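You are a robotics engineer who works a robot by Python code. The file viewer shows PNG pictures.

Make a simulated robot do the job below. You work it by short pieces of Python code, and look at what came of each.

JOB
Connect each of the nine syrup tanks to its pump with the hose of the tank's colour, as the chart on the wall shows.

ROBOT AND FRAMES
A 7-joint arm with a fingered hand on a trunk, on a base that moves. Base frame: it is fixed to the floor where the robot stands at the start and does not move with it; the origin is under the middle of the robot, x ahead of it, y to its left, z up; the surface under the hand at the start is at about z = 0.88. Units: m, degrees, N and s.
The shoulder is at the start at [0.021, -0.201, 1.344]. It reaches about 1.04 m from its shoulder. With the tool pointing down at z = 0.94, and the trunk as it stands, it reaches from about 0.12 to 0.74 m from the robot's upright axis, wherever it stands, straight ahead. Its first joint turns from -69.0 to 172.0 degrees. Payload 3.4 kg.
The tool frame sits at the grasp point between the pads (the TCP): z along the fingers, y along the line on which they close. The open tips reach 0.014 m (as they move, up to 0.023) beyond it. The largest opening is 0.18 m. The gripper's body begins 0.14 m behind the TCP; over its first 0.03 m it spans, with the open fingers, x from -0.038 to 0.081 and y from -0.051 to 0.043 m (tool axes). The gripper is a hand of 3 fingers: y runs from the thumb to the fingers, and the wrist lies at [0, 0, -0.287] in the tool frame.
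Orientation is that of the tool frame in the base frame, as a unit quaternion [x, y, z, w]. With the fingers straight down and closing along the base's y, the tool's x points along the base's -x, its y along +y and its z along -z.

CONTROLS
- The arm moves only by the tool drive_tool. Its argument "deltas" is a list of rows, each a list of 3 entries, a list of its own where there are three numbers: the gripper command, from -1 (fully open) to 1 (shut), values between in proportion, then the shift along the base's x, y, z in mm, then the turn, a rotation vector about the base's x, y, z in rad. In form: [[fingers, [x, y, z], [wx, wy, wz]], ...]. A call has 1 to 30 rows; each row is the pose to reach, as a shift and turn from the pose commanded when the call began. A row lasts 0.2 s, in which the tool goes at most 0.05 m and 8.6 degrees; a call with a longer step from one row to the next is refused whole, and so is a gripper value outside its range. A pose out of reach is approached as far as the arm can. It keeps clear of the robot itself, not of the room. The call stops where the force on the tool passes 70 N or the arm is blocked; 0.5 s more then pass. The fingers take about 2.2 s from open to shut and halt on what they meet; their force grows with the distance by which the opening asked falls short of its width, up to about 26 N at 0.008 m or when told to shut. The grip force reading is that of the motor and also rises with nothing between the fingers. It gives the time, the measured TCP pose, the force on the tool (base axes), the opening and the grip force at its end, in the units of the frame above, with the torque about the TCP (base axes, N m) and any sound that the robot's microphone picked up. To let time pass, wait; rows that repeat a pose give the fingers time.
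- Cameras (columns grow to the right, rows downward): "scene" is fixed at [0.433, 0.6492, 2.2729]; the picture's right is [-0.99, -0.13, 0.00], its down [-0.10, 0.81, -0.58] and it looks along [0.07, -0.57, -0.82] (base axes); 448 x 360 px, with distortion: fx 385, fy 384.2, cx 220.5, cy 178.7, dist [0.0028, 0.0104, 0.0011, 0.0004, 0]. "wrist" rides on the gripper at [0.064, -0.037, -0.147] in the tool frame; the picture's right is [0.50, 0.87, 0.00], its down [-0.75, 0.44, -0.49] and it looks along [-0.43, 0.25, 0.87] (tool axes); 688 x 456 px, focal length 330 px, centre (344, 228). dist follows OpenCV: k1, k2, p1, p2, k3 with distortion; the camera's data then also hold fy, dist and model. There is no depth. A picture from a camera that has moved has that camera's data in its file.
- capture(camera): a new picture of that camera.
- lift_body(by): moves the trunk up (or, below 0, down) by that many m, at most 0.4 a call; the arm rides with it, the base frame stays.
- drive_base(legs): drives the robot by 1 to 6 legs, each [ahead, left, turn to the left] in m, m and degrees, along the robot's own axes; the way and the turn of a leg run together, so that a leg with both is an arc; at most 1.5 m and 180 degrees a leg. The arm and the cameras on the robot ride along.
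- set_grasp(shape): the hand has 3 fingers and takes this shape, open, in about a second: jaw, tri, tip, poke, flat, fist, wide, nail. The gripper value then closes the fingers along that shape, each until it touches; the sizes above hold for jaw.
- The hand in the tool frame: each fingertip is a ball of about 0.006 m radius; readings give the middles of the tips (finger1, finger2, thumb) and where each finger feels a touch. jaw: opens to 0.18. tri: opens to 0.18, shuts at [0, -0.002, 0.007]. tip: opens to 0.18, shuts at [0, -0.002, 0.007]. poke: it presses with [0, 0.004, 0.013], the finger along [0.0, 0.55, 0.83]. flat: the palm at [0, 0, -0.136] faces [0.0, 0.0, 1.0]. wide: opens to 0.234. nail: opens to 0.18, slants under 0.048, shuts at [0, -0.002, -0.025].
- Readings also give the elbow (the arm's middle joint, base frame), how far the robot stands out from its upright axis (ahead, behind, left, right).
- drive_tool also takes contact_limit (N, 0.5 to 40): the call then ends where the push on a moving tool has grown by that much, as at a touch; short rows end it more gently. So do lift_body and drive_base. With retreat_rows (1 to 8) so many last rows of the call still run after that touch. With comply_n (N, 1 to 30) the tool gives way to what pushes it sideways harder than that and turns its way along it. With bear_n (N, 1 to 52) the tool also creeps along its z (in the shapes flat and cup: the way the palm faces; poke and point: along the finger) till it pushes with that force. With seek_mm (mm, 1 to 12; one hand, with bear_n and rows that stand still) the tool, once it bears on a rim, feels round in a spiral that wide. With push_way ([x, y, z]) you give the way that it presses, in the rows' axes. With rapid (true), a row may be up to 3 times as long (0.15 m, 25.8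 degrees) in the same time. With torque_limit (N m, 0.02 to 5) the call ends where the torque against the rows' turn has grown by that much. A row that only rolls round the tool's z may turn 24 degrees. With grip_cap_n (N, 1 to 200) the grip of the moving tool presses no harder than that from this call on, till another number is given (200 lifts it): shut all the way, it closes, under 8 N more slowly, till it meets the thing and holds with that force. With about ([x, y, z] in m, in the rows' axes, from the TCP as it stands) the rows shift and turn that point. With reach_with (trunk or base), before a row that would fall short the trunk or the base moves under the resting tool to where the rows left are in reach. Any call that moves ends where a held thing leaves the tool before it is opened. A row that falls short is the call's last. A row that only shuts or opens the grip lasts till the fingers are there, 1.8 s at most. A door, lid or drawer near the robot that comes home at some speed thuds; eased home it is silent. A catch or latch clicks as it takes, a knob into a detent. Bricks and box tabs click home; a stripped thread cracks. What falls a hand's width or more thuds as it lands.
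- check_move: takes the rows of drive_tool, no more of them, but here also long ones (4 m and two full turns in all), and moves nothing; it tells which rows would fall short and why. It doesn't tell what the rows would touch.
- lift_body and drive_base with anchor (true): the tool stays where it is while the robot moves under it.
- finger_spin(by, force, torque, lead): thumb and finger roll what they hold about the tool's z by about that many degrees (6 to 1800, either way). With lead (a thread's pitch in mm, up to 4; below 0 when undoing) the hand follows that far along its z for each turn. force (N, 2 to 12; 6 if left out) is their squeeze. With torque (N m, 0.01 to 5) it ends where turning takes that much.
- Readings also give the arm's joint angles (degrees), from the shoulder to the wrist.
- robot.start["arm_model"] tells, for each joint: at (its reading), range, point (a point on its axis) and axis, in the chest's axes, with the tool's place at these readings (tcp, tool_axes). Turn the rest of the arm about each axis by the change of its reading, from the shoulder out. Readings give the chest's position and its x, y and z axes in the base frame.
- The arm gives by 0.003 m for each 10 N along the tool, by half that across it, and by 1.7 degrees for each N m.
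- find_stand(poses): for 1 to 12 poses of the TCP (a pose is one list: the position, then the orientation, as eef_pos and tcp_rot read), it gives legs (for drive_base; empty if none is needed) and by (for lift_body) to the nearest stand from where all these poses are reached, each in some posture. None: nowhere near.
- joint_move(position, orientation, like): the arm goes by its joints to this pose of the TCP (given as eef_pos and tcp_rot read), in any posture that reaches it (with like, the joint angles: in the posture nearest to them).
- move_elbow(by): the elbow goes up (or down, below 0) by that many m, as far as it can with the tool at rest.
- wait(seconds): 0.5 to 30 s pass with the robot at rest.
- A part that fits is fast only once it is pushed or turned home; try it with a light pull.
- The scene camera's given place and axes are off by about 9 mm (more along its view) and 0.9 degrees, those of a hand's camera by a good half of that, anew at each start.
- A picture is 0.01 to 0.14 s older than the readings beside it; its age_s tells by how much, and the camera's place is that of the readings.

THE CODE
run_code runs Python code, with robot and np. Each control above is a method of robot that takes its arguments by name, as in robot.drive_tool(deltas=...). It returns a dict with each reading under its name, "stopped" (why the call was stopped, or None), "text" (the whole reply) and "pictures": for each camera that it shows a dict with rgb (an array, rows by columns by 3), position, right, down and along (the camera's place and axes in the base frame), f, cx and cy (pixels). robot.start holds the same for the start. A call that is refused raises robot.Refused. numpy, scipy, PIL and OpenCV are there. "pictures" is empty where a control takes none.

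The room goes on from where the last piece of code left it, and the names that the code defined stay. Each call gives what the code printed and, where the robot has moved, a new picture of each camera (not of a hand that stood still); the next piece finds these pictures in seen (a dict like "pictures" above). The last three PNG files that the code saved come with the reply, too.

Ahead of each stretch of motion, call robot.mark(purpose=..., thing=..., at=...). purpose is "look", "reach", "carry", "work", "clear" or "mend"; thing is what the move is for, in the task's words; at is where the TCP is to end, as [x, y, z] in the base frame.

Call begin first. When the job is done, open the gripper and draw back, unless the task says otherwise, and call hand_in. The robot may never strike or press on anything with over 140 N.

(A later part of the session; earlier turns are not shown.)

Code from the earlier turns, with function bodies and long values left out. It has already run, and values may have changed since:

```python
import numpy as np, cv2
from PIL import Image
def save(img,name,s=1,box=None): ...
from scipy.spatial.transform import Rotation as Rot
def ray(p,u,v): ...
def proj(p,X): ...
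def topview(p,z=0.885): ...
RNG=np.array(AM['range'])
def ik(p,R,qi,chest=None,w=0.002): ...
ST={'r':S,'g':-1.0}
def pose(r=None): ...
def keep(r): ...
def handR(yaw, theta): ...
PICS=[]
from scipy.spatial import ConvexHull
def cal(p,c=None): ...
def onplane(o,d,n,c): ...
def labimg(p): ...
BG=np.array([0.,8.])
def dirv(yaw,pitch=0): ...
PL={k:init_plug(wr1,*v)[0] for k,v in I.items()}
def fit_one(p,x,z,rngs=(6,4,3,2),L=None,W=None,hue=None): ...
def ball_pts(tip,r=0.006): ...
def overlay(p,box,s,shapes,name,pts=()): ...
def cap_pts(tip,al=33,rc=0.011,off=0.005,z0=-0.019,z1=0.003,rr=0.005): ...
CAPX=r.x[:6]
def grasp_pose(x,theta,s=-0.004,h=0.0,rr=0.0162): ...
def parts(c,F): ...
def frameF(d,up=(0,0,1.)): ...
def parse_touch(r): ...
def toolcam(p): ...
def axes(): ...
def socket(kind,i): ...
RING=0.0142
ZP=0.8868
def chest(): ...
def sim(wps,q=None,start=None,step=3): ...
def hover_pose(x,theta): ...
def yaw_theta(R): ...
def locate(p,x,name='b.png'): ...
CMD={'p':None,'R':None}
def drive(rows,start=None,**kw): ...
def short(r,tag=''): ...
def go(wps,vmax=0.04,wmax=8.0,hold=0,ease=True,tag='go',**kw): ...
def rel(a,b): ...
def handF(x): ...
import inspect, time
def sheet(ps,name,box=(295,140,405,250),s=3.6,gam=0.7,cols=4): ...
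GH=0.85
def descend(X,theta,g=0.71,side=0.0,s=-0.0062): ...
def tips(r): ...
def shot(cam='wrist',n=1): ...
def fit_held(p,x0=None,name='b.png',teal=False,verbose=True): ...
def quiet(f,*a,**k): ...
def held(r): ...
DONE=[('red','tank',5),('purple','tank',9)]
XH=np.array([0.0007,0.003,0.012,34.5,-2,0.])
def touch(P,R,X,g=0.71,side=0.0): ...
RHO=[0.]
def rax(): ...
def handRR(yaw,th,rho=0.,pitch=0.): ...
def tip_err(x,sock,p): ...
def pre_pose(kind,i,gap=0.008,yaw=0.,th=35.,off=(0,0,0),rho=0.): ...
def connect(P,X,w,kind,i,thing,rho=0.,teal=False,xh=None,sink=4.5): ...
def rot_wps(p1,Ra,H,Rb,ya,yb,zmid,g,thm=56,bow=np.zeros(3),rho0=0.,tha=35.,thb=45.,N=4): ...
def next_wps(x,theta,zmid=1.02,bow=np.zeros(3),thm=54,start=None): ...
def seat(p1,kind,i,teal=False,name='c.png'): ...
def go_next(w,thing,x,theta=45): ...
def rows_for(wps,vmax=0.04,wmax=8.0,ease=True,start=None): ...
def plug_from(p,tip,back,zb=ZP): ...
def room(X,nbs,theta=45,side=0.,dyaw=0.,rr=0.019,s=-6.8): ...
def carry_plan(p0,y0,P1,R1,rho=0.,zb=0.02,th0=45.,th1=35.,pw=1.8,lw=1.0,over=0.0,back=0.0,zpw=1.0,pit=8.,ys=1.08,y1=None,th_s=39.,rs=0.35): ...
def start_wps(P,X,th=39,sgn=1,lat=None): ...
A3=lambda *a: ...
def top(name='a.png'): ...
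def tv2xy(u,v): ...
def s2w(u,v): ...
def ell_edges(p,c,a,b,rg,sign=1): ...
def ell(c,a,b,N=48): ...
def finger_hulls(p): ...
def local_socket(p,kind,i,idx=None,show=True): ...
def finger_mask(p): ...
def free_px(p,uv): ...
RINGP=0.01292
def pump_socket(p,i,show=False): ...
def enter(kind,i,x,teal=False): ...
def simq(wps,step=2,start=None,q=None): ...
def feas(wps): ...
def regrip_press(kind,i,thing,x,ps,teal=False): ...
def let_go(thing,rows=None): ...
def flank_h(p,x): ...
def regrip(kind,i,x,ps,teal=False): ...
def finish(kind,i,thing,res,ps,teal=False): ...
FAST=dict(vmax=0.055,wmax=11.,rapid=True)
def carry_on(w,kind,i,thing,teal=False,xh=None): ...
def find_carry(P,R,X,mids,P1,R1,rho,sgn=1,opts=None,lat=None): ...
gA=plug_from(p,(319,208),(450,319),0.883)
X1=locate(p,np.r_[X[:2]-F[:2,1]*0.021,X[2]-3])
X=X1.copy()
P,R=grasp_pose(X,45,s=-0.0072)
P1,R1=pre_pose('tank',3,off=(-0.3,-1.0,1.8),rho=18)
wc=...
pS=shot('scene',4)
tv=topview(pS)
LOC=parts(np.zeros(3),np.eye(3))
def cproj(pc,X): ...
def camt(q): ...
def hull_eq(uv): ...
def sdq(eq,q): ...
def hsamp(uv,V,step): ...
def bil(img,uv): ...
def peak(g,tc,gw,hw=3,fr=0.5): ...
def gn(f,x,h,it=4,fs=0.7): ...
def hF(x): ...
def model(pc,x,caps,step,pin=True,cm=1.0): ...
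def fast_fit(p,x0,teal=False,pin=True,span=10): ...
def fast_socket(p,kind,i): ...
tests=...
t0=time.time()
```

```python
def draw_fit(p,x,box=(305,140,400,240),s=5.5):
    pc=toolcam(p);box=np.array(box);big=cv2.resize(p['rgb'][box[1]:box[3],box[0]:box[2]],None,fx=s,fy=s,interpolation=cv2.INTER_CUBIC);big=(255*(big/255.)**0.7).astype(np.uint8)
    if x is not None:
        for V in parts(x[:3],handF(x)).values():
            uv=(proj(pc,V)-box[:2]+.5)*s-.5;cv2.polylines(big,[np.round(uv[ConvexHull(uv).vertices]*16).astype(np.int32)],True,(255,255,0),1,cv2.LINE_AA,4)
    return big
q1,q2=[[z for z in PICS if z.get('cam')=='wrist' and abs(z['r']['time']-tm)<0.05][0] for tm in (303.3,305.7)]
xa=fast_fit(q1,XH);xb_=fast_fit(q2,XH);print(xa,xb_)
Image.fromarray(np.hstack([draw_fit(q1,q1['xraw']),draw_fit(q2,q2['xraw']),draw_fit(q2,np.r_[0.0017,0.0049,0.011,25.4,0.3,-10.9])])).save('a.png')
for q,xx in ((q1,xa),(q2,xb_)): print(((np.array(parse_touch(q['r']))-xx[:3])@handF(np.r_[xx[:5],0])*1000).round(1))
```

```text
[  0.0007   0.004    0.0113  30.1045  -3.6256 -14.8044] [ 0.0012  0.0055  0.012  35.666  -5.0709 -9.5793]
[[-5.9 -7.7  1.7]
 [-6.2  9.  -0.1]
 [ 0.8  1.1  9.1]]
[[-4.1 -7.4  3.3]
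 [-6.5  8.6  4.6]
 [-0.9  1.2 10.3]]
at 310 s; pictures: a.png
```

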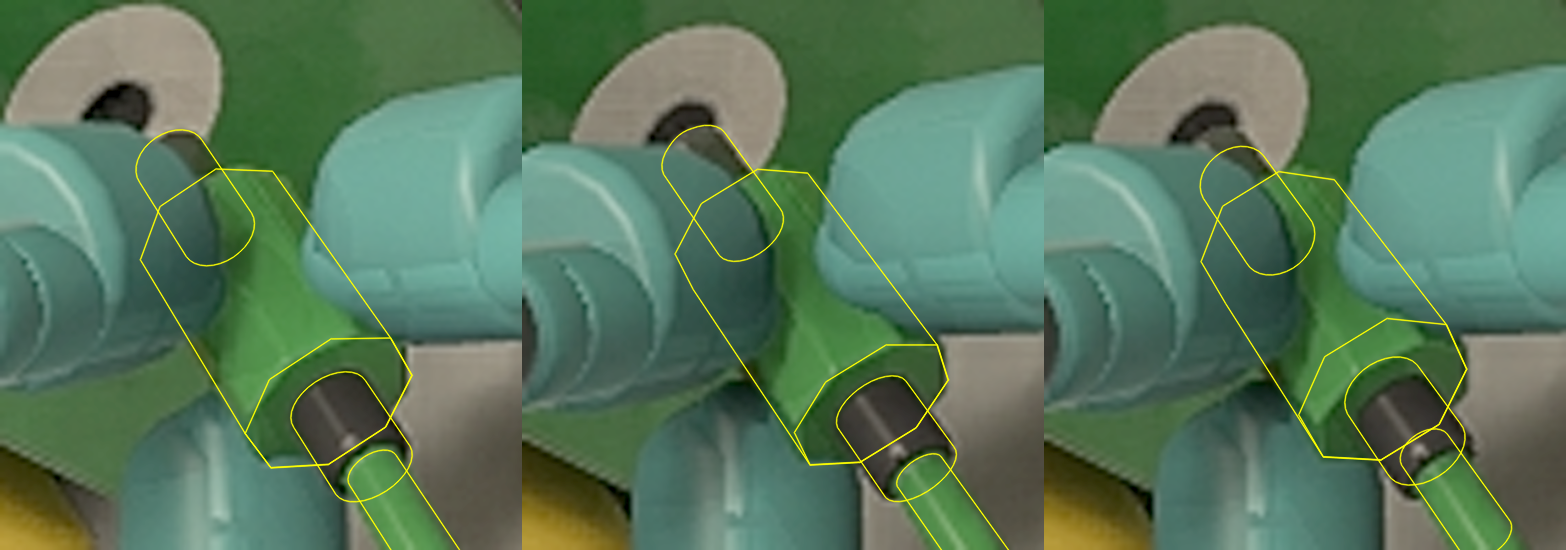

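```python
def look(kind,i,x,teal=False,name=None):
    p=shot();sk=fast_socket(p,kind,i);x=fast_fit(p,XH if abs(x[3]-35)>9 else np.r_[x[:3],(x[3]+35)/2,0,0],teal);e,a=tip_err(x,sk,p);p['x']=x
    t=parse_touch(p['r']);F0=handF(np.r_[x[:5],0]);h=[None if b is None else ((np.array(b)-x[:3])@F0*1000).round(1).tolist() for b in t]
    print('look t',p['r']['time'],'x',(x[:3]*1000).round(1),x[3:].round(1),'err',e.round(1),a.round(1),'sock',((sk-socket(kind,i))@np.stack([*axes(),[0,0,1]],1)*1000).round(1),p['ring'],p['fit'],'touch',h)
    if name: Image.fromarray(draw_fit(p,p['xraw'],s=7)).save(name)
    return p,sk,x,e,a
def sheet(ps,name,box=(285,125,405,245),s=2.2,gam=0.7,cols=4):
    ims=[]
    for p in ps:
        im=draw_fit(p,p.get('xraw'),box,s);cv2.putText(im,'t=%.1f'%p['r']['time'],(4,16),0,0.55,(255,255,0),1);ims.append(im)
    while len(ims)%cols: ims.append(np.zeros_like(ims[0]))
    Image.fromarray(np.vstack([np.hstack(ims[i:i+cols]) for i in range(0,len(ims),cols)])).save(name)
def ikbest(P,R,q0,ch):
    best=None
    for dq in (0,[15,0,-20,0,0,0,0],[-20,0,30,0,0,0,0]):
        q,e=ik(P,R,np.clip(np.array(q0,float)+dq,RNG[:,0]+1,RNG[:,1]-1),ch,w=0.0005)
        if best is None or e<best[1]-1e-4: best=(q,e)
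    return best
c0,C0=chest()
for dz,dy in ((0,0),(0.085,0),(0,0.2),(0.085,0.2)):
    ch=(c0+[0,dy,dz],C0);out=[]
    for pos,yw,ro,pt in (((0.45,-0.04,0.955),255,5,8),((0.48,-0.05,0.96),280,15,10),((0.53,-0.045,0.96),315,28,8),((0.59,-0.03,0.952),345,38,3),((0.64,-0.02,0.946),352.4,40,0)):
        q,e=ikbest(np.array(pos),handRR(yw,35,ro,pt),[100,0,-135,95,60,-105,-20],ch);out.append('%.2f q6 %d q3 %d'%(e,q[5],q[2]))
    print(dz,dy,out)
```

```text
0 0 ['0.00 q6 -114 q3 -131', '0.00 q6 -114 q3 -132', '0.00 q6 -113 q3 -132', '0.00 q6 -96 q3 -144', '0.00 q6 -88 q3 -146']
0.085 0 ['0.00 q6 -114 q3 -133', '0.00 q6 -114 q3 -134', '0.00 q6 -109 q3 -138', '0.00 q6 -97 q3 -146', '0.00 q6 -89 q3 -146']
0 0.2 ['0.00 q6 -112 q3 -129', '0.00 q6 -112 q3 -134', '0.00 q6 -104 q3 -146', '0.00 q6 -101 q3 -146', '0.00 q6 -91 q3 -146']
0.085 0.2 ['0.00 q6 -111 q3 -129', '0.00 q6 -109 q3 -136', '0.00 q6 -104 q3 -146', '0.00 q6 -99 q3 -146', '0.00 q6 -88 q3 -146']
at 310 s; pictures: none, as the robot has not moved
```

```python
n,l=axes();xg=np.array([0.44,-0.026,228.]);pp,RR=pose();H,RH=hover_pose(xg,46)
w=[(pp-n*0.035+[0,0,0.015],handRR(348,37,14),0.75)]+rot_wps(pp-n*0.035+[0,0,0.015],RR,H,RH,348,xg[2],0.975,0.7,thm=46,rho0=14,tha=37,thb=46,N=3);sim(w);okp,t=feas(w);print(t)
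if okp:
    robot.mark(purpose='mend',thing='lime hose plug',at=grasp_pose(xg,45)[0].tolist())
    r=go(w);print(r['joint angles']);p=shot(n=2)
```

```text
18 rows; ik err 0.000; wrist-rack 0.129; elbow-wall 0.532; wrist-wall 0.852; elbow-rack 0.250; joint margin 0 end q [  83.   -4. -106.   70.  108. -112.   28.]
every row is in reach
go t 314.1 pos [0.4458, 0.0041, 0.9383] F [-0.4, 0.5, 0.1] w 0.0268 grip 0.1 [] 
[89.1, -7.0, -116.5, 68.9, 117.5, -105.0, 24.8]
at 314 s; pictures: scene, wrist
```

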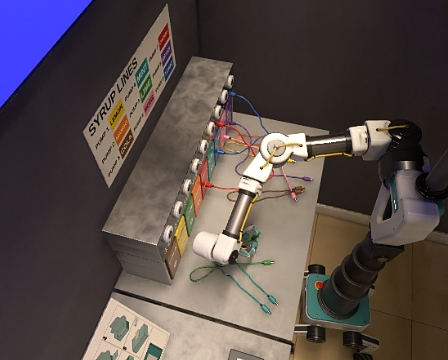

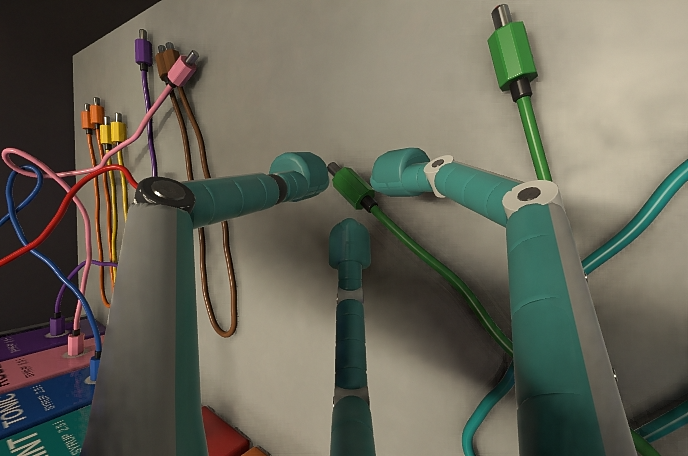

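```python
X=locate(p,plug_from(p,(332,166),(385,219),0.885))
P,R=grasp_pose(X,45,s=-0.0072)
for rho in (38,30):
  P1,R1=pre_pose('tank',3,off=(-0.8,-1.0+1.3*np.sin(np.radians(rho)),1.8+1.3*np.cos(np.radians(rho))),rho=rho)
  for pt,k in ((6,1),(3,0.6),(0,0.6),(0,0.2)):
    w=start_wps(P,X,th=41)+[(A3(0.47,-0.065,0.948),handRR(268,35,0.2*rho*k,pt),GH),(A3(0.53,-0.06,0.952),handRR(308,35,0.55*rho*k,pt),GH),(A3(0.585,-0.03,0.95),handRR(341,35,0.9*rho,pt*0.4),GH),(P1-n*0.016,R1,GH),(P1,R1,GH)]
    okp,t=feas([(P,R,0.7)]+w);print(rho,pt,k,t[:170])
```

```text
plug [  0.4318  -0.0275 227.22  ] moved [-1.6 -2.1  1.4] rms 0.33 frac 0.82
38 6 1 every row is in reach
38 3 0.6 every row is in reach
38 0 0.6 every row is in reach
38 0 0.2 every row is in reach
30 6 1 every row is in reach
30 3 0.6 every row is in reach
30 0 0.6 every row is in reach
30 0 0.2 every row is in reach
at 314 s; pictures: scene, wrist, b.png
```

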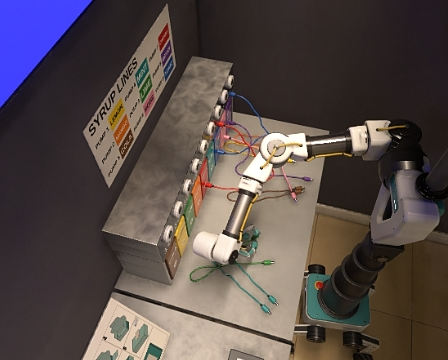

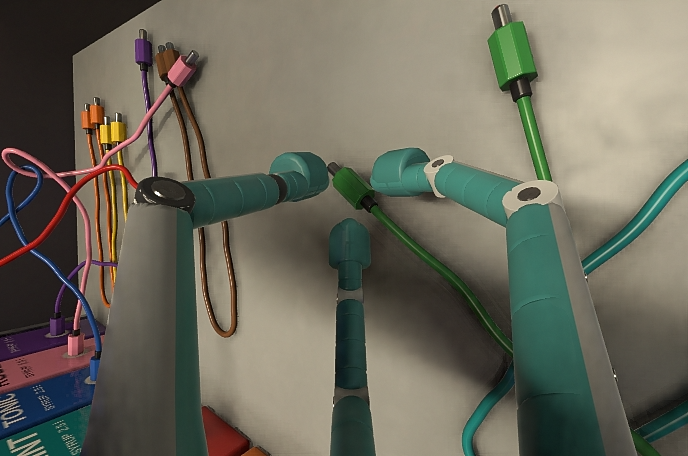

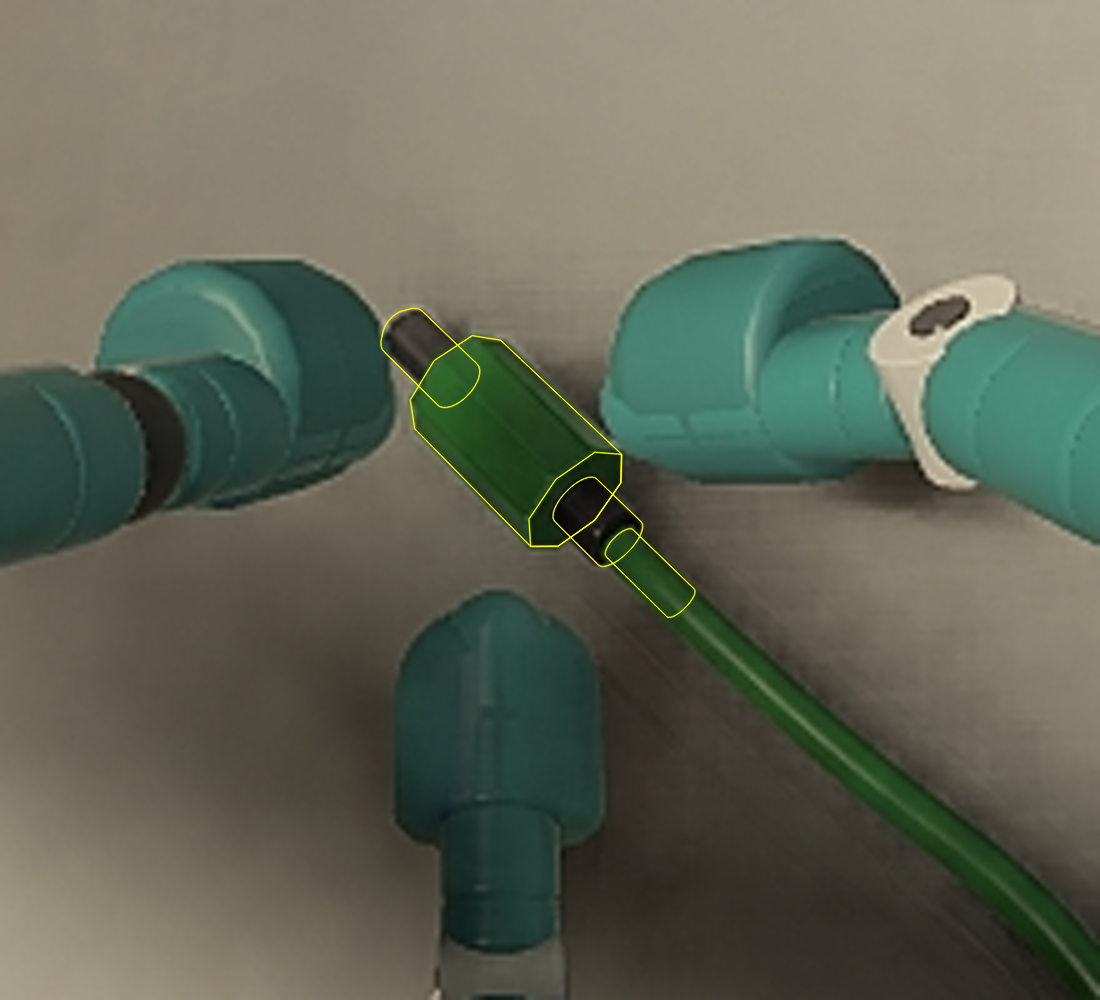

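```python
src=inspect.getsource(enter).replace("m<2.6 and e[0]>-11","m<3.6 and e[0]>-12");open('ent.py','w').write(src);exec(compile(src,'ent.py','exec'))
def sock_pose(kind,i,rho):
    s_,c_=np.sin(np.radians(rho)),np.cos(np.radians(rho));return pre_pose(kind,i,off=(-0.8,-1.3+1.4*s_,1.4+1.4*c_),rho=rho)
rho=38;P1,R1=sock_pose('tank',3,rho)
wc=start_wps(P,X,th=41)+[(A3(0.47,-0.065,0.948),handRR(268,35,0.25*rho,6),GH),(A3(0.53,-0.06,0.952),handRR(308,35,0.6*rho,6),GH),(A3(0.585,-0.03,0.95),handRR(341,35,0.9*rho,2.4),GH),(P1-n*0.016,R1,GH),(P1,R1,GH)]
okp,t=feas([(P,R,0.7)]+wc);print(t);sim([(P,R,0.7)]+wc,step=2)
if okp:
    P,R,ok=descend(X,45,s=-0.0072)
    if ok: ok,x,ps=connect(P,X,wc,'tank',3,'lime hose plug',rho=rho,sink=5)
```

```text
every row is in reach
20 rows; ik err 0.000; wrist-rack 0.131; elbow-wall 0.612; wrist-wall 0.864; elbow-rack 0.266; joint margin 0 end q [  98.   -9. -147.  100.   51.  -87.  -65.]
over t 315.5 pos [0.4378, -0.0227, 0.902] F [0.0, -0.2, 1.0] w 0.0268 grip 0.0 [] 
touch t 316.9 pos [0.4368, -0.0224, 0.8985] F [0.2, -0.2, 2.3] w 0.0261 grip 0.2 ['touch: [[0.0145, 0.0128, 0.0151], [-0.0147, 0.0122, 0.0149], -]'] STOP: stopped in row 4: the force on the tool changed by as much as was asked; the commanded pose now lies on the ro
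   off (mm, along/side/up) [-0.7  0.2  1. ] tip heights [0.0083, 0.0081, 0.0282]
close t 318.1 pos [0.4374, -0.0221, 0.8945] F [0.7, -0.1, 3.7] w 0.0223 grip 10.7 ['mean force: [0.45, 0.24, 3.47]', 'touch: [[0.0081, 0.0055, 0.0064], [-0.0079, 0.0049, 0.0065], [0.0006, -0.0122, 0.0088]]'] 
   tips [[12.5, 5.1, 6.7], [-11.5, 4.3, 6.0], [-1.0, -13.1, 5.2]] D 17.8
go t 321.5 pos [0.6414, -0.0197, 0.947] F [-0.6, -0.7, -0.2] w 0.0181 grip 10.9 ['touch: [[0.0083, 0.0063, 0.0062], [-0.0093, 0.0063, 0.0062], [-0.0002, -0.0044, 0.0076]]'] 
   tips [[11.9, 5.7, 6.7], [-12.1, 5.5, 6.0], [0.1, -10.5, 4.8]] D 16.1
   cmd-meas [0.4 0.8 0.4] [93.3, -3.9, -140.2, 99.7, 44.7, -94.1, -69.7]
look t 321.5 x [ 0.7  3.2 12.8] [30.2 -3.1 -1.3] err [-8.7 -0.1 -0.7] [-3.3 -4.6] sock [ 0.6 -2.2 -0.2] (29, 96) (162, 0.46) touch [[-6.8, -8.0, 0.7], [-7.8, 9.6, 0.7], [-0.7, 0.9, 9.2]]
slide t 323.5 pos [0.6544, -0.0209, 0.9467] F [-0.2, 0.4, -1.2] w 0.0203 grip 10.6 ['touch: [[0.0085, 0.004, 0.006], [-0.0091, 0.0046, 0.0054], [-0.0001, -0.0039, 0.0058]]'] STOP: stopped in row 6: the force on the tool changed by as much as was asked; the commanded pose now lies on the ro
   tips [[12.8, 5.3, 4.3], [-13.1, 3.7, 5.6], [-0.2, -7.6, 4.1]] D 12.1
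   travel depth 4.4
look t 323.5 x [ 0.4  2.7 12.2] [31.2 -2.9  4. ] err [ 4.8 -0.5  0.5] [-3.1 -3.8] sock [ 0.6 -2.6 -0.4] (21, 111) (147, 0.42) touch [[-5.6, -8.4, 2.1], [-7.3, 9.2, 1.9], [-2.1, 0.4, 9.0]]
   flank height 2.2699860184358425 along -6.421450129088825
press t 325.7 pos [0.6674, -0.0223, 0.9487] F [-18.6, 0.5, -2.0] w 0.0186 grip 25.5 ['touch: [[0.0082, 0.0077, 0.0047], [-0.0084, 0.0082, 0.0061], [0.0, 0.0012, 0.004]]', 'heard: snap'] 
   tips [[10.6, 7.9, 5.3], [-11.6, 6.3, 5.4], [0.6, -1.8, 1.2]] D 8.9
pull t 326.8 pos [0.6634, -0.0245, 0.9472] F [5.2, 3.0, 1.3] w 0.0187 grip 26.3 ['touch: [[0.007, 0.0035, 0.0048], [-0.0093, 0.004, 0.0064], [-0.0013, -0.0039, 0.0057]]'] 
look t 326.8 x [ 0.   3.4 13.8] [35.2 -2.4 -2.7] err [14.6 -0.6 -0.7] [-2.7  0.7] sock [ 0.6 -3.1 -0. ] (11, 113) (126, 0.55) touch [[-7.1, -7.3, 5.1], [-6.8, 9.1, 3.7], [-2.5, 1.2, 10.6]]
   pull 4.8 N, depth 14.6
OK
at 327 s; pictures: scene, wrist, a.png
```

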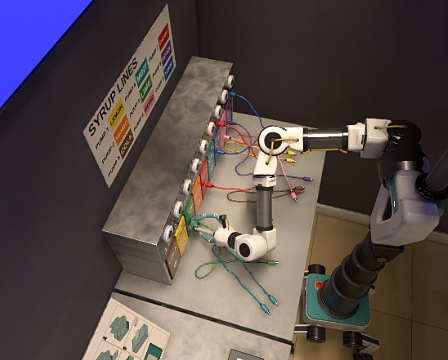

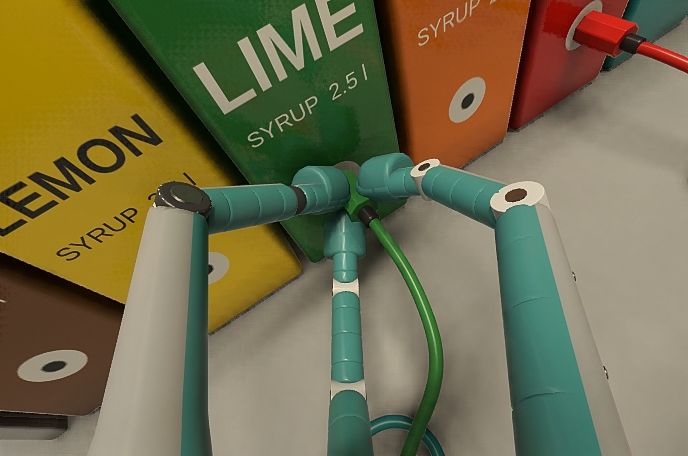

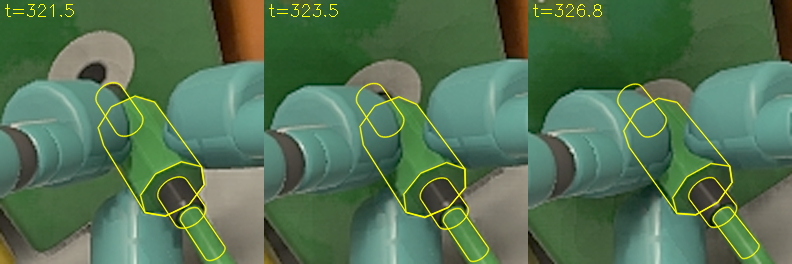

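```python
DONE.append(('green','tank',3))
PROF=((-1.0,-2.0),(-1.0,-3.8),(2.5,-3.3),(6.5,-2.1),(10.5,-0.8),(14.5,0.6),(17,1.5),(18.5,2.2))
pS=top()
```

```text
at 327 s; pictures: a.png
```

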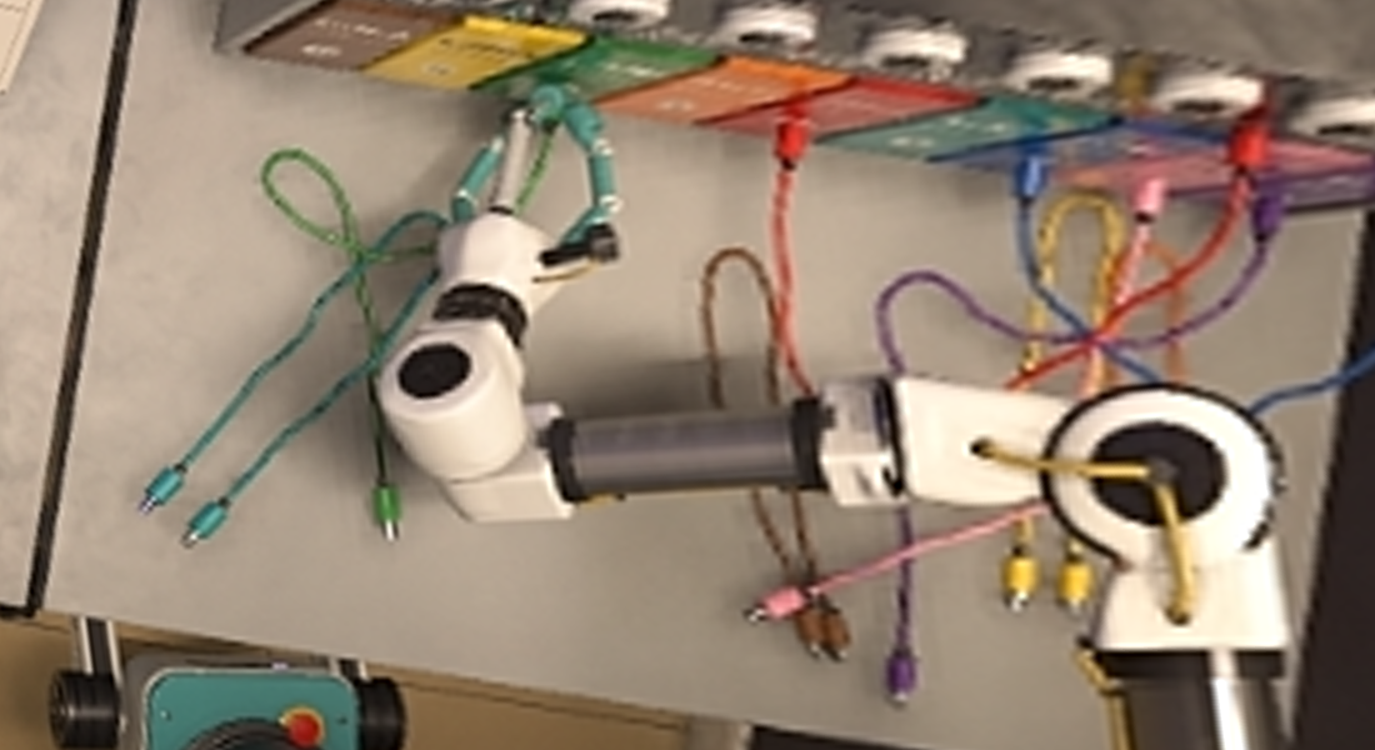

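```python
xt=np.r_[s2w(208,518),142.];print(xt,PL['tealA'])
w=next_wps(xt,46,zmid=1.0,thm=50,bow=-axes()[0]*0.02);sim(w);okp,t=feas(w);print(t)
if okp:
    p1=let_go('lime hose plug');seat(p1,'tank',3)
    p,X=go_next(w,'mint hose plug',xt)
```

```text
[  0.3478   0.2102 142.    ] [  0.3452   0.2088 141.7183]
30 rows; ik err 0.018; wrist-rack 0.100; elbow-wall 0.539; wrist-wall 0.851; elbow-rack 0.248; joint margin 0 end q [  90.    7. -111.   88.  138.  -55.   95.]
every row is in reach
let go t 329.1 pos [0.6319, -0.0029, 0.9683] F [-1.0, 0.4, -0.5] w 0.0274 grip 0.1 [] 
go t 333.3 pos [0.497, 0.0932, 1.0008] F [-0.8, -0.8, 0.5] w 0.0272 grip 0.0 [] 
[89.4, -23.1, -111.1, 50.0, 105.6, -115.2, -7.9] [0.3628, -0.0237, 1.3122]

Python died in this piece (out of memory, or a crash in a library). The names are as they were before it; the robot is as its last call left it.
at 333 s; pictures: scene, wrist, c.png
```

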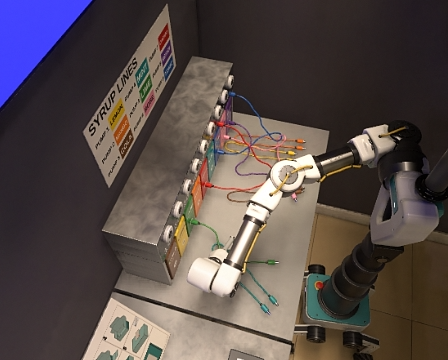

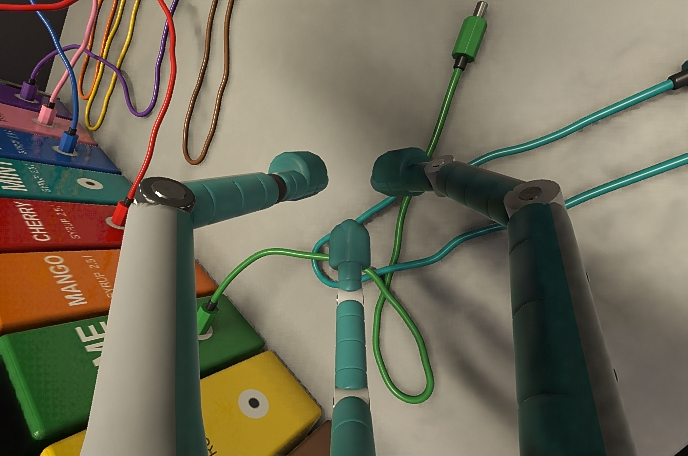

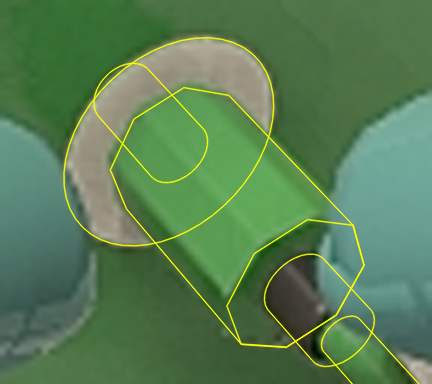

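```python
r=keep(robot.wait(seconds=0.5));ST['g']=0.7;CMD['p']=None;print([s_ for s_ in r['text'].split('\n') if s_.startswith(('eef_pos','joint angles','elbow'))])
_loc=locate if '_loc' not in globals() else _loc
def locate(p,x,name='b.png'):
    pc=cal(p);c=np.r_[x[:2],ZP];dep=(c-pc['position'])@pc['along'];u_=proj(pc,c)[0]
    if dep<0.08 or not(20<u_[0]<668 and 20<u_[1]<436): print('plug not in view');return None
    x2,hs,e,rms,fr=fit_one(p,x,ZP,rngs=(8,6,4,3,2));print('plug',x2,'moved',((x2-x)*[1000,1000,1]).round(1),'rms %.2f frac %.2f'%(rms,fr))
    u_=u_.round().astype(int);overlay(p,(max(u_[0]-85,0),max(u_[1]-75,0),u_[0]+85,u_[1]+75),4,list(parts(np.r_[x2[:2],ZP],frameF(dirv(x2[2]))).values()),name);return x2
_go=go if '_go' not in globals() else _go
def go(wps,*a,**k):
    r=_go(wps,*a,**k)
    if not r['stopped']:
        p_,R_=pose();d_=np.linalg.norm(p_-wps[-1][0]);an=np.degrees(Rot.from_matrix(R_@wps[-1][1].T).magnitude())
        if d_>0.012 or an>3:
            print('FELL SHORT %.3f %.1f'%(d_,an),[s_ for s_ in r['text'].split('\n') if 'short' in s_]);r['stopped']='fell short';CMD['p']=None
    return r
xt=np.r_[s2w(208,518),142.];pp,RR=pose();y0,t0=yaw_theta(RR);print(y0,t0);H,RH=hover_pose(xt,46)
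for bw in (0.03,0.05,0.08):
    w=[(pp+(H-pp)*f_+np.array([-0.3,-1,0])*bw*np.sin(np.pi*f_)+[0,0,0.012*np.sin(np.pi*f_)],handR(y0+(142-y0)*f_,t0+(46-t0)*f_),0.7) for f_ in (0.25,0.5,0.75)]+[(H,RH,0.7)]
    okp,t=feas(w);print(bw,t[:120])
    if okp: break
simq(w,4)
```

```text
['eef_pos: [0.4971, 0.0931, 1.0009]', 'joint angles: [89.4, -23.1, -111.1, 50.0, 105.6, -115.2, -7.9]', 'elbow: [0.3628, -0.0237, 1.3122]']
247.66326282658295 48.1799787539819
0.03 every row is in reach
3 [  89.  -22. -112.   44.  118. -115.   14.] 0.000 elbow [ 0.37 -0.02  1.31] wrist [0.6  0.24 1.21]
7 [  91.  -13. -111.   52.  133. -105.   44.] 0.000 elbow [ 0.39 -0.08  1.32] wrist [0.62 0.18 1.19]
11 [  93.   -2. -112.   69.  144.  -82.   69.] 0.000 elbow [ 0.41 -0.15  1.33] wrist [0.6  0.12 1.17]
15 [  96.    3. -118.   86.  150.  -52.   88.] 0.000 elbow [ 0.41 -0.19  1.35] wrist [0.54 0.08 1.14]
at 334 s; pictures: scene, wrist
```

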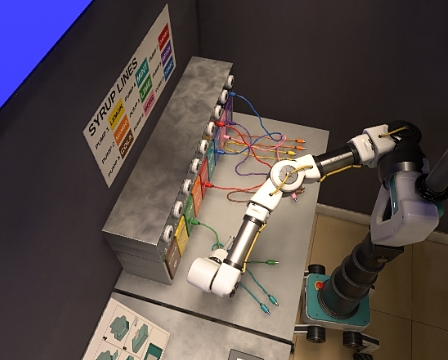

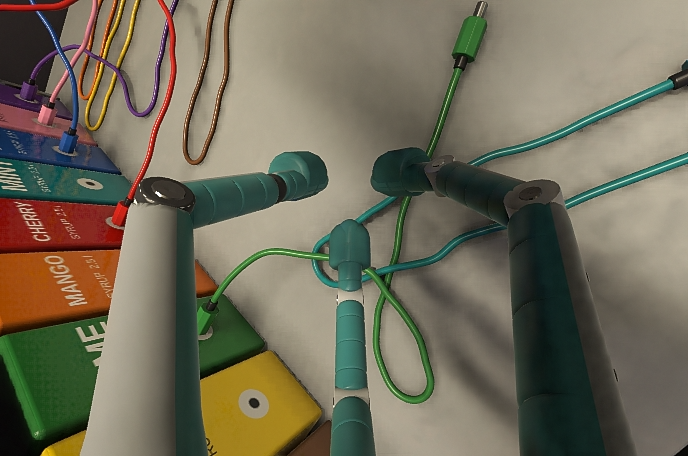

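```python
w=[(pp+(H-pp)*f_+np.array([-1,-0.6,0])*0.045*np.sin(np.pi*f_)+[0,0,0.005*np.sin(np.pi*f_)],handR(y0+(142-y0)*f_,t0+(46-t0)*f_),0.7) for f_ in (0.25,0.5,0.75)]+[(H,RH,0.7)]
okp,t=feas(w);print(t[:120]);sim(w,step=1)
if okp:
    robot.mark(purpose='reach',thing='mint hose plug',at=grasp_pose(xt,45)[0].tolist())
    r=go(w);print(r['joint angles']);p=shot(n=2);X=locate(p,xt)
```

```text
every row is in reach
16 rows; ik err 0.000; wrist-rack 0.128; elbow-wall 0.547; wrist-wall 0.851; elbow-rack 0.251; joint margin 0 end q [  93.    6. -114.   87.  143.  -54.   92.]
go t 338.1 pos [0.3787, 0.2082, 0.9357] F [-0.3, 0.7, 0.1] w 0.0272 grip 0.0 [] 
[90.2, 5.8, -111.4, 87.1, 138.6, -54.8, 95.6]
plug [  0.3461   0.2104 138.1155] moved [-1.7  0.2 -3.9] rms 0.26 frac 0.79
at 338 s; pictures: scene, wrist, b.png
```

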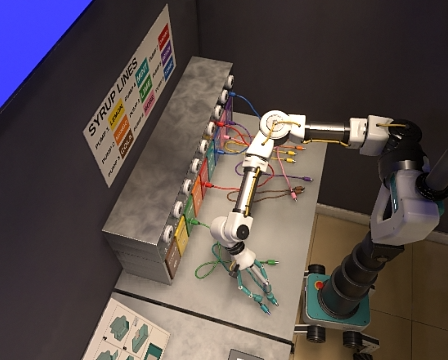

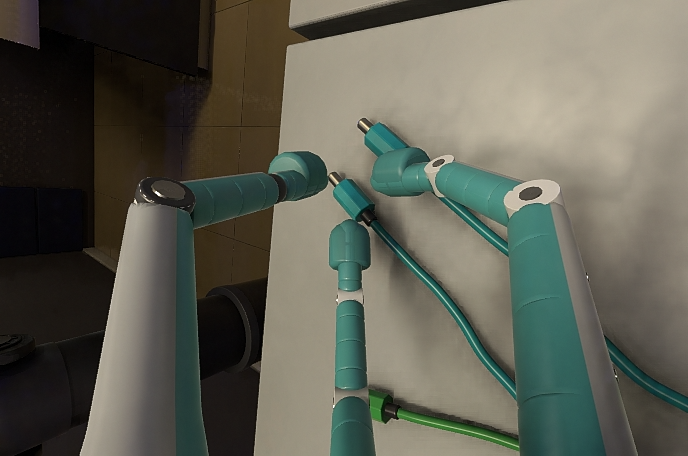

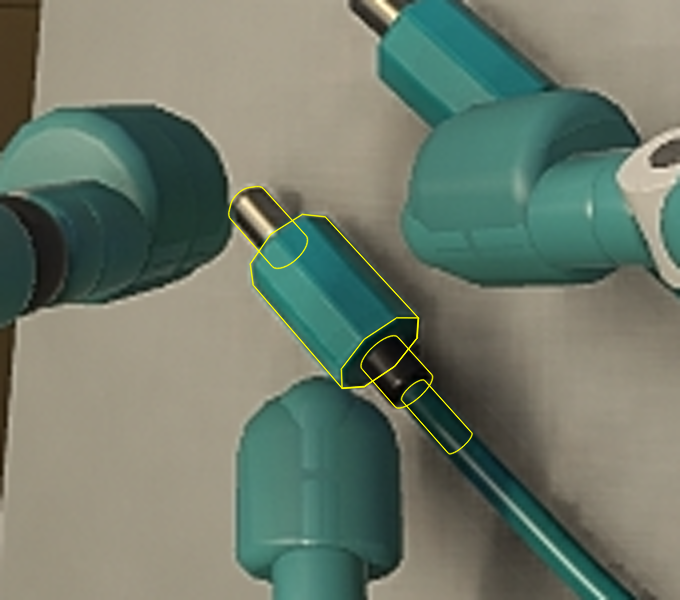

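```python
tB=plug_from(p,(361,121),(500,246),0.883);print(tB,rel(X,tB),room(X,[tB]))
def build(P,X,mids,P1,R1,pf=1.,dx=0.,dp=0.,sgn=1,lat=None,th=40):
    n,l=axes();w=start_wps(P,X,sgn=sgn,lat=lat,th=th)
    for j,(x_,y_,z_,yw,ro,pt) in enumerate(mids):
        s_=np.sin(np.pi*(j+1)/(len(mids)+1));w.append((A3(x_+dx*s_,y_,z_),handRR(yw,35,ro,pt*pf+dp),GH))
    return w+[(P1-n*0.016+[0,0,0.001],R1,GH),(P1,R1,GH)]
def find_carry(P,R,X,mids,P1,R1,opts=None,**k):
    for pf,dx in opts or [(1,0),(1,0.02),(0.6,0),(0.6,0.02),(0.3,0.02),(0.3,0.04),(0,0.02),(0,0.04)]:
        okp,t=feas([(P,R,0.7)]+build(P,X,mids,P1,R1,pf,dx,2.5,**k))
        if okp:
            w=build(P,X,mids,P1,R1,pf,dx,0,**k);okp,t=feas([(P,R,0.7)]+w)
        if okp: print('feasible',pf,dx,len(rows_for(w,0.055,11.,start=(P,R))),'rows');sim([(P,R,0.7)]+w,step=2);return w
    print(t);return None
P,R=grasp_pose(X,45,s=-0.0072);rho=38;P1,R1=sock_pose('tank',6,rho)
wc=find_carry(P,R,X,[(0.33,0.13,0.955,168,0,5),(0.345,0.0,0.962,200,0,8),(0.41,-0.15,0.975,238,3,9),(0.49,-0.268,0.98,290,18,8),(0.548,-0.29,0.96,336,34,3)],P1,R1)
if wc:
    P,R,ok=descend(X,45,s=-0.0072,side=0.5)
    if ok: ok,x,ps=connect(P,X,wc,'tank',6,'mint hose plug',rho=rho,sink=5,teal=True)
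```

```text
[  0.3724   0.2446 138.9764] [  3.3 -43.    0. ] [np.float64(5.1)]
feasible 1 0 22 rows
31 rows; ik err 0.000; wrist-rack 0.113; elbow-wall 0.319; wrist-wall 0.593; elbow-rack 0.248; joint margin 0 end q [  92.   38. -147.  119.   10.  -91.  -77.]
over t 339.7 pos [0.3514, 0.2057, 0.9021] F [0.4, -0.2, -0.1] w 0.0262 grip 0.1 [] 
touch t 341.0 pos [0.3512, 0.2066, 0.8988] F [0.5, 0.2, 1.8] w 0.0249 grip 0.1 ['touch: [[0.0148, 0.012, 0.0154], [-0.0141, 0.0133, 0.0144], -]'] STOP: stopped in row 4: the force on the tool changed by as much as was asked; the commanded pose now lies on the ro
   off (mm, along/side/up) [ 0.1 -0.6  1.3] tip heights [0.0091, 0.0087, 0.0288]
close t 342.5 pos [0.3501, 0.2063, 0.8953] F [-0.4, 0.3, 4.9] w 0.0199 grip 11.0 ['mean force: [-0.51, 0.25, 4.67]', 'touch: [[0.0077, 0.0037, 0.007], [-0.0079, 0.0037, 0.0059], [-0.0004, -0.0117, 0.0089]]'] 
   tips [[12.4, 3.5, 5.5], [-11.8, 3.6, 6.1], [0.5, -12.8, 6.5]] D 16.4
go t 348.3 pos [0.6066, -0.2865, 0.945] F [-0.1, -0.7, -0.4] w 0.0184 grip 10.9 ['touch: [[0.0086, 0.0054, 0.0049], [-0.0092, 0.0032, 0.0057], [0.0002, -0.0029, 0.0064]]'] 
   tips [[11.5, 5.1, 6.4], [-11.8, 3.6, 6.1], [0.0, -6.9, 3.8]] D 11.2
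   cmd-meas [-0.5 -0.1  2.4] [90.8, 39.3, -143.8, 119.6, 9.7, -92.9, -79.4]
look t 348.3 x [ 0.7  4.7 11.6] [25.  -4.2 -0.7] err [-9.6 -0.5 -5.1] [ -4.2 -10.1] sock [-0.7 -2.3  0.8] (30, 84) (155, 0.48) touch [[-5.8, -8.4, 2.2], [-5.4, 9.5, 3.9], [-1.5, 0.4, 9.1]]
shift t 349.9 pos [0.611, -0.2827, 0.9508] F [0.2, -0.1, -1.2] w 0.0171 grip 10.8 ['touch: [[0.0078, 0.0049, 0.0054], [-0.0091, 0.0057, 0.0059], [-0.0006, -0.0024, 0.0059]]'] 
look t 349.9 x [ 0.8  5.7 11.6] [22.6 -3.9 -0. ] err [-5.1 -0.2 -0.1] [ -4.  -12.5] sock [-1.1 -3.2  1. ] (27, 86) (157, 0.45) touch [[-5.0, -7.4, 3.1], [-6.0, 9.5, 2.2], [-2.3, 1.2, 9.7]]
slide t 352.2 pos [0.6197, -0.284, 0.952] F [-1.4, 0.8, -0.1] w 0.0186 grip 10.6 ['touch: [[0.008, 0.0036, 0.0061], [-0.0093, 0.0045, 0.0044], [0.0, -0.0022, 0.0045]]'] STOP: stopped in row 5: the force on the tool changed by as much as was asked; the commanded pose now lies on the ro
   tips [[12.0, 3.9, 5.2], [-12.8, 2.6, 5.9], [0.1, -5.7, 3.1]] D 8.9
   travel depth 3.7
look t 352.2 x [-0.6  4.5 10.9] [23.8 -1.4  0.1] err [2.1 2.2 3.2] [ -1.4 -11.3] sock [-1.3 -2.9 -0.1] (13, 91) (147, 0.64) touch [[-3.8, -8.6, 2.8], [-6.1, 8.6, 2.6], [-3.1, -0.6, 8.7]]
slide2 t 353.4 pos [0.6189, -0.2837, 0.9513] F [-2.1, 2.9, 0.9] w 0.0182 grip 11.1 ['touch: [[0.0074, 0.0041, 0.0066], [-0.0089, 0.0037, 0.0059], [-0.0009, -0.0007, 0.005]]'] STOP: stopped in row 4: the force on the tool changed by as much as was asked; the commanded pose now lies on the ro
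look t 353.4 x [ 0.2  6.2 12. ] [22.6 -2.7 -0.8] err [ 2.7  0.5 -0.8] [ -2.5 -12.6] sock [-0.7 -1.7  0.2] (13, 91) (155, 0.53) touch [[-3.9, -7.4, 4.0], [-5.1, 8.9, 4.6], [-3.9, 0.9, 9.0]]
not ready to press
NOT DONE
at 353 s; pictures: scene, wrist, a.png
```

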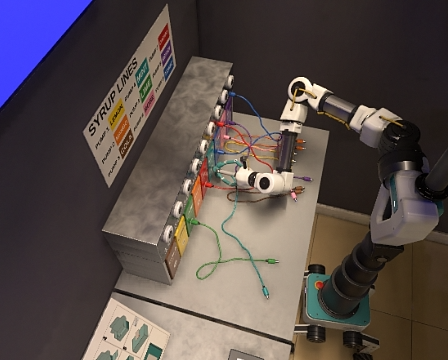

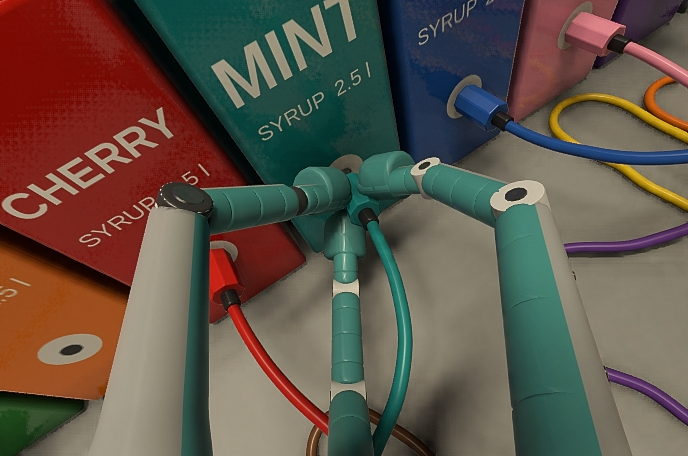

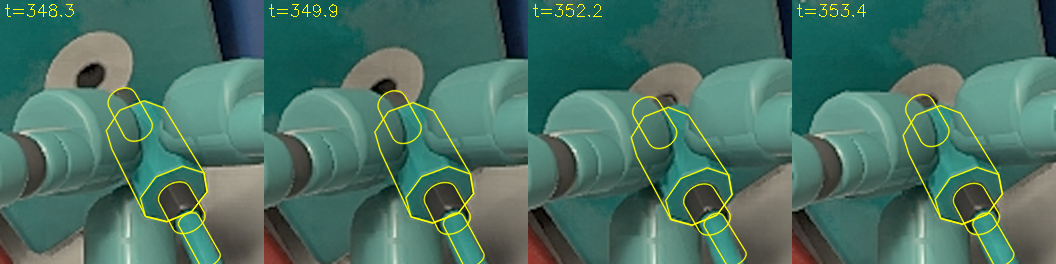

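```python
import inspect,time
x=np.r_[0.0002,0.0062,0.012,22.6,-2.7,0]
p,sk,x,e,a=look('tank',6,x,True,'fit.png');print(p['r']['text']);Image.fromarray(p['rgb']).save('w.png');print(PROF)
```

```text
look t 353.4 x [ 0.2  6.2 12. ] [22.4 -2.7 -1.5] err [ 2.7  0.4 -0.9] [ -2.6 -12.8] sock [-0.7 -1.7  0.2] (13, 92) (159, 0.55) touch [[-3.9, -7.4, 4.0], [-5.1, 8.9, 4.7], [-3.9, 0.9, 9.1]]
time: 353.4
eef_pos: [0.6189, -0.2837, 0.9513]
tcp_rot: [0.665, -0.534, 0.518, -0.071]
ft_force: [-2.1, 2.9, 0.9]
moment: [0.02, 0.01, 0.02]
gripper_width: 0.0182
grip_force: 11.1
shape: jaw
fingertips: [[0.0123, 0.004, 0.0063], [-0.0122, 0.0034, 0.0066], [0.0001, -0.0057, 0.0031]]
touch: [[0.0074, 0.0041, 0.0066], [-0.0089, 0.0037, 0.0059], [-0.0009, -0.0007, 0.005]]
joint angles: [83.8, 43.6, -132.5, 117.6, 6.5, -93.2, -88.5]
elbow: [0.3129, -0.4498, 1.274]
joints allow a turn about the tool's z of: [350.0, -90.0]
trunk travel left (down, up): [-0.433, 0.109]
robot x, y, heading: [-0.0003, -0.0017, 0.1]
stands out: [0.634, 0.256, 0.238, 0.537]
chest position: [0.0057, -0.0045, 1.3268]
chest axes: [[1.0, 0.0, -0.0094], [0.0, 1.0, 0.0037], [0.0094, -0.0037, 0.9999]]
stopped in row 4: the force on the tool changed by as much as was asked; the commanded pose now lies on the row's line, as far along as the tool got
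((-1.0, -2.0), (-1.0, -3.8), (2.5, -3.3), (6.5, -2.1), (10.5, -0.8), (14.5, 0.6), (17, 1.5), (18.5, 2.2))
at 353 s; pictures: fit.png, w.png
```

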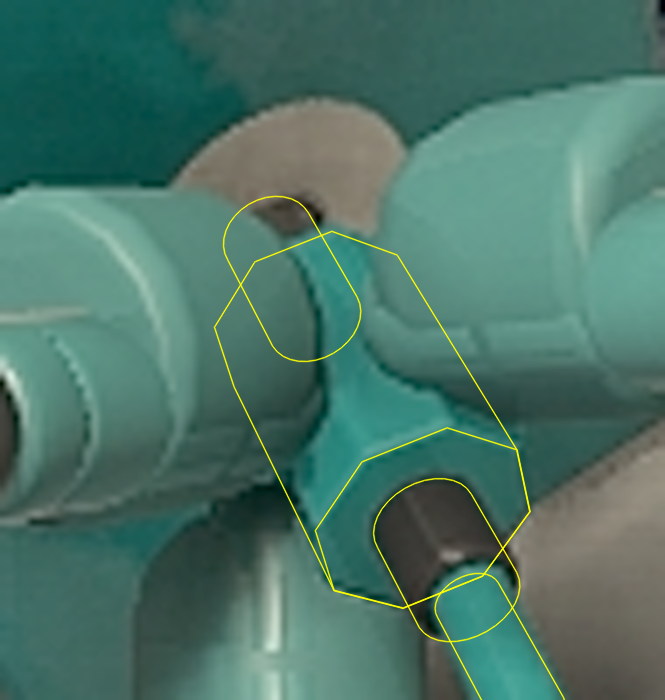

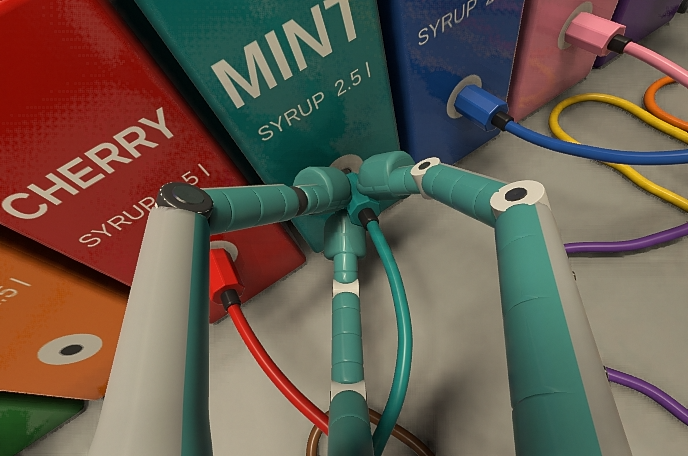

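```python
def level_in(e,a,depth=9.0,fr=0.4,lim=5.0):
    n,l,u=rax();dp=np.radians(a[1]-1.0);dy=np.radians(a[0]+1.0);D=max(depth-e[0],1.5)
    off=u*dp*29+l*dy*26;rv=l*dp*fr;rows=[]
    for f,k in ((0.12,0.5),(0.3,0.92),(0.65,1),(1,1)): rows.append([GH,(n*D*f+off*k).tolist(),(rv*k).tolist()])
    r=drive(rows,contact_limit=lim);short(r,'level');tips(r);return r
robot.mark(purpose='work',thing='mint hose plug',at=(pose()[0]+axes()[0]*0.012).tolist())
r=level_in(e,a);ps=[p]
p,sk,x,e,a=look('tank',6,np.r_[x[:3],30,0,0],True);ps.append(p)
ok=False
if held(r): ok,x=finish('tank',6,'mint hose plug',(sk,x,e,a),ps,teal=True)
sheet(ps[-8:],'a.png',cols=min(4,len(ps)),s=2.2,box=(285,125,405,245));print(ok)
```

```text
level t 354.7 pos [0.622, -0.2899, 0.947] F [-5.1, 3.7, 2.1] w 0.018 grip 10.9 ['touch: [[0.0073, 0.0044, 0.0061], [-0.0079, 0.005, 0.0057], [-0.0009, -0.0018, 0.0064]]'] 
   tips [[12.3, 4.0, 6.3], [-12.1, 4.7, 5.0], [0.5, -5.8, 4.3]] D 10.1
look t 354.7 x [ 0.9  6.2 12.1] [28.6 -2.8 -8.6] err [ 7.6 -1.  -1.6] [-2.7 -1.4] sock [-0.2 -2.2 -0.4] (10, 91) (135, 0.57) touch [[-4.1, -6.6, 4.5], [-5.4, 8.6, 4.2], [-1.2, 1.7, 9.8]]
   flank height 4.211581177350514 along -4.741683056483646
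regrip t 356.9 pos [0.6224, -0.2942, 0.9407] F [1.7, -0.1, 0.1] w 0.0171 grip 18.1 ['mean force: [-0.39, 0.54, 0.92]', 'touch: [[0.0059, 0.004, 0.0062], [-0.0073, 0.003, 0.0052], [0.0004, -0.0119, 0.0075]]'] 
   tips [[8.4, 5.6, 7.0], [-8.4, 6.1, 6.7], [-0.5, -14.3, 6.4]] D 20.1
look t 356.9 x [ 0.5 -1.7  6.9] [25.4 -1.5 -3.4] err [ 7.  -0.4 -0.2] [-1.5 -4.5] sock [-1.2 -2.  -0.4] (18, 93) (155, 0.44) touch [[-2.9, -5.5, -4.8], [-3.8, 7.7, -3.5], [4.9, 0.2, 9.0]]
   flank height -3.604501012951139
press t 358.9 pos [0.6322, -0.2947, 0.9429] F [-19.3, -1.8, -1.4] w 0.0183 grip 25.9 ['touch: [[0.0056, 0.0083, 0.0062], [-0.0057, 0.0082, 0.0065], [-0.0001, -0.0075, 0.0034]]', 'heard: snap'] 
   tips [[7.4, 9.2, 6.6], [-7.5, 10.1, 6.2], [-0.2, -10.4, 2.9]] D 20.0
pull t 359.7 pos [0.6299, -0.2956, 0.9425] F [3.2, 0.0, 2.9] w 0.0184 grip 26.1 ['touch: [[0.0059, 0.0051, 0.0061], [-0.0056, 0.0067, 0.0065], [0.0008, -0.01, 0.0052]]'] 
look t 359.7 x [0.7 0.5 5.6] [26.  -1.7 -8.8] err [13.3 -0.6 -0.9] [-1.8 -3.7] sock [-0.  -3.   0.9] (14, 97) (148, 0.46) touch [[-1.4, -5.3, -4.3], [-2.1, 6.2, -5.9], [4.2, 0.0, 9.7]]
   pull 3.2 N, depth 13.3
True
at 360 s; pictures: scene, wrist, a.png
```

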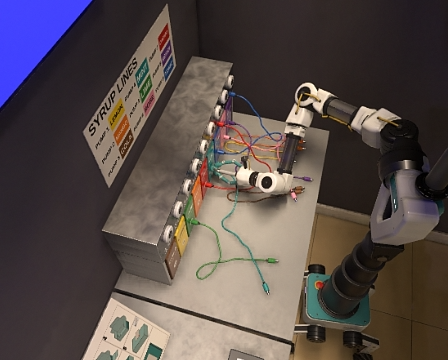

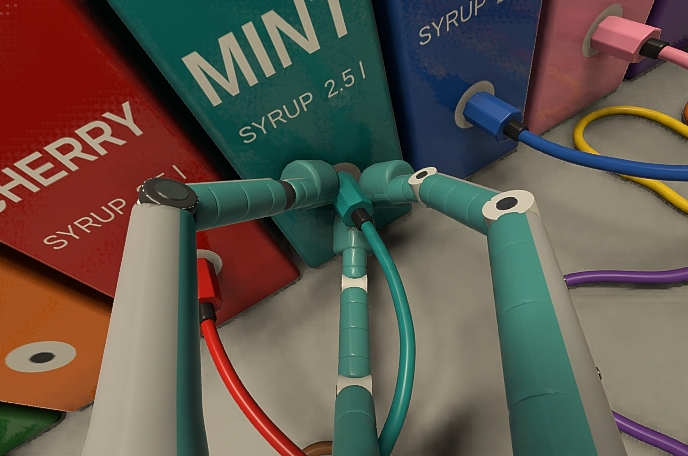

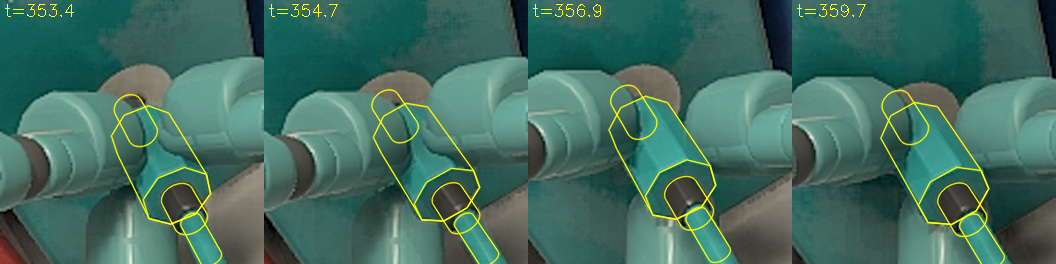

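```python
DONE.append(('teal','tank',6))
print(FAST)
top()
```

```text
{'vmax': 0.055, 'wmax': 11.0, 'rapid': True}
at 360 s; pictures: a.png
```

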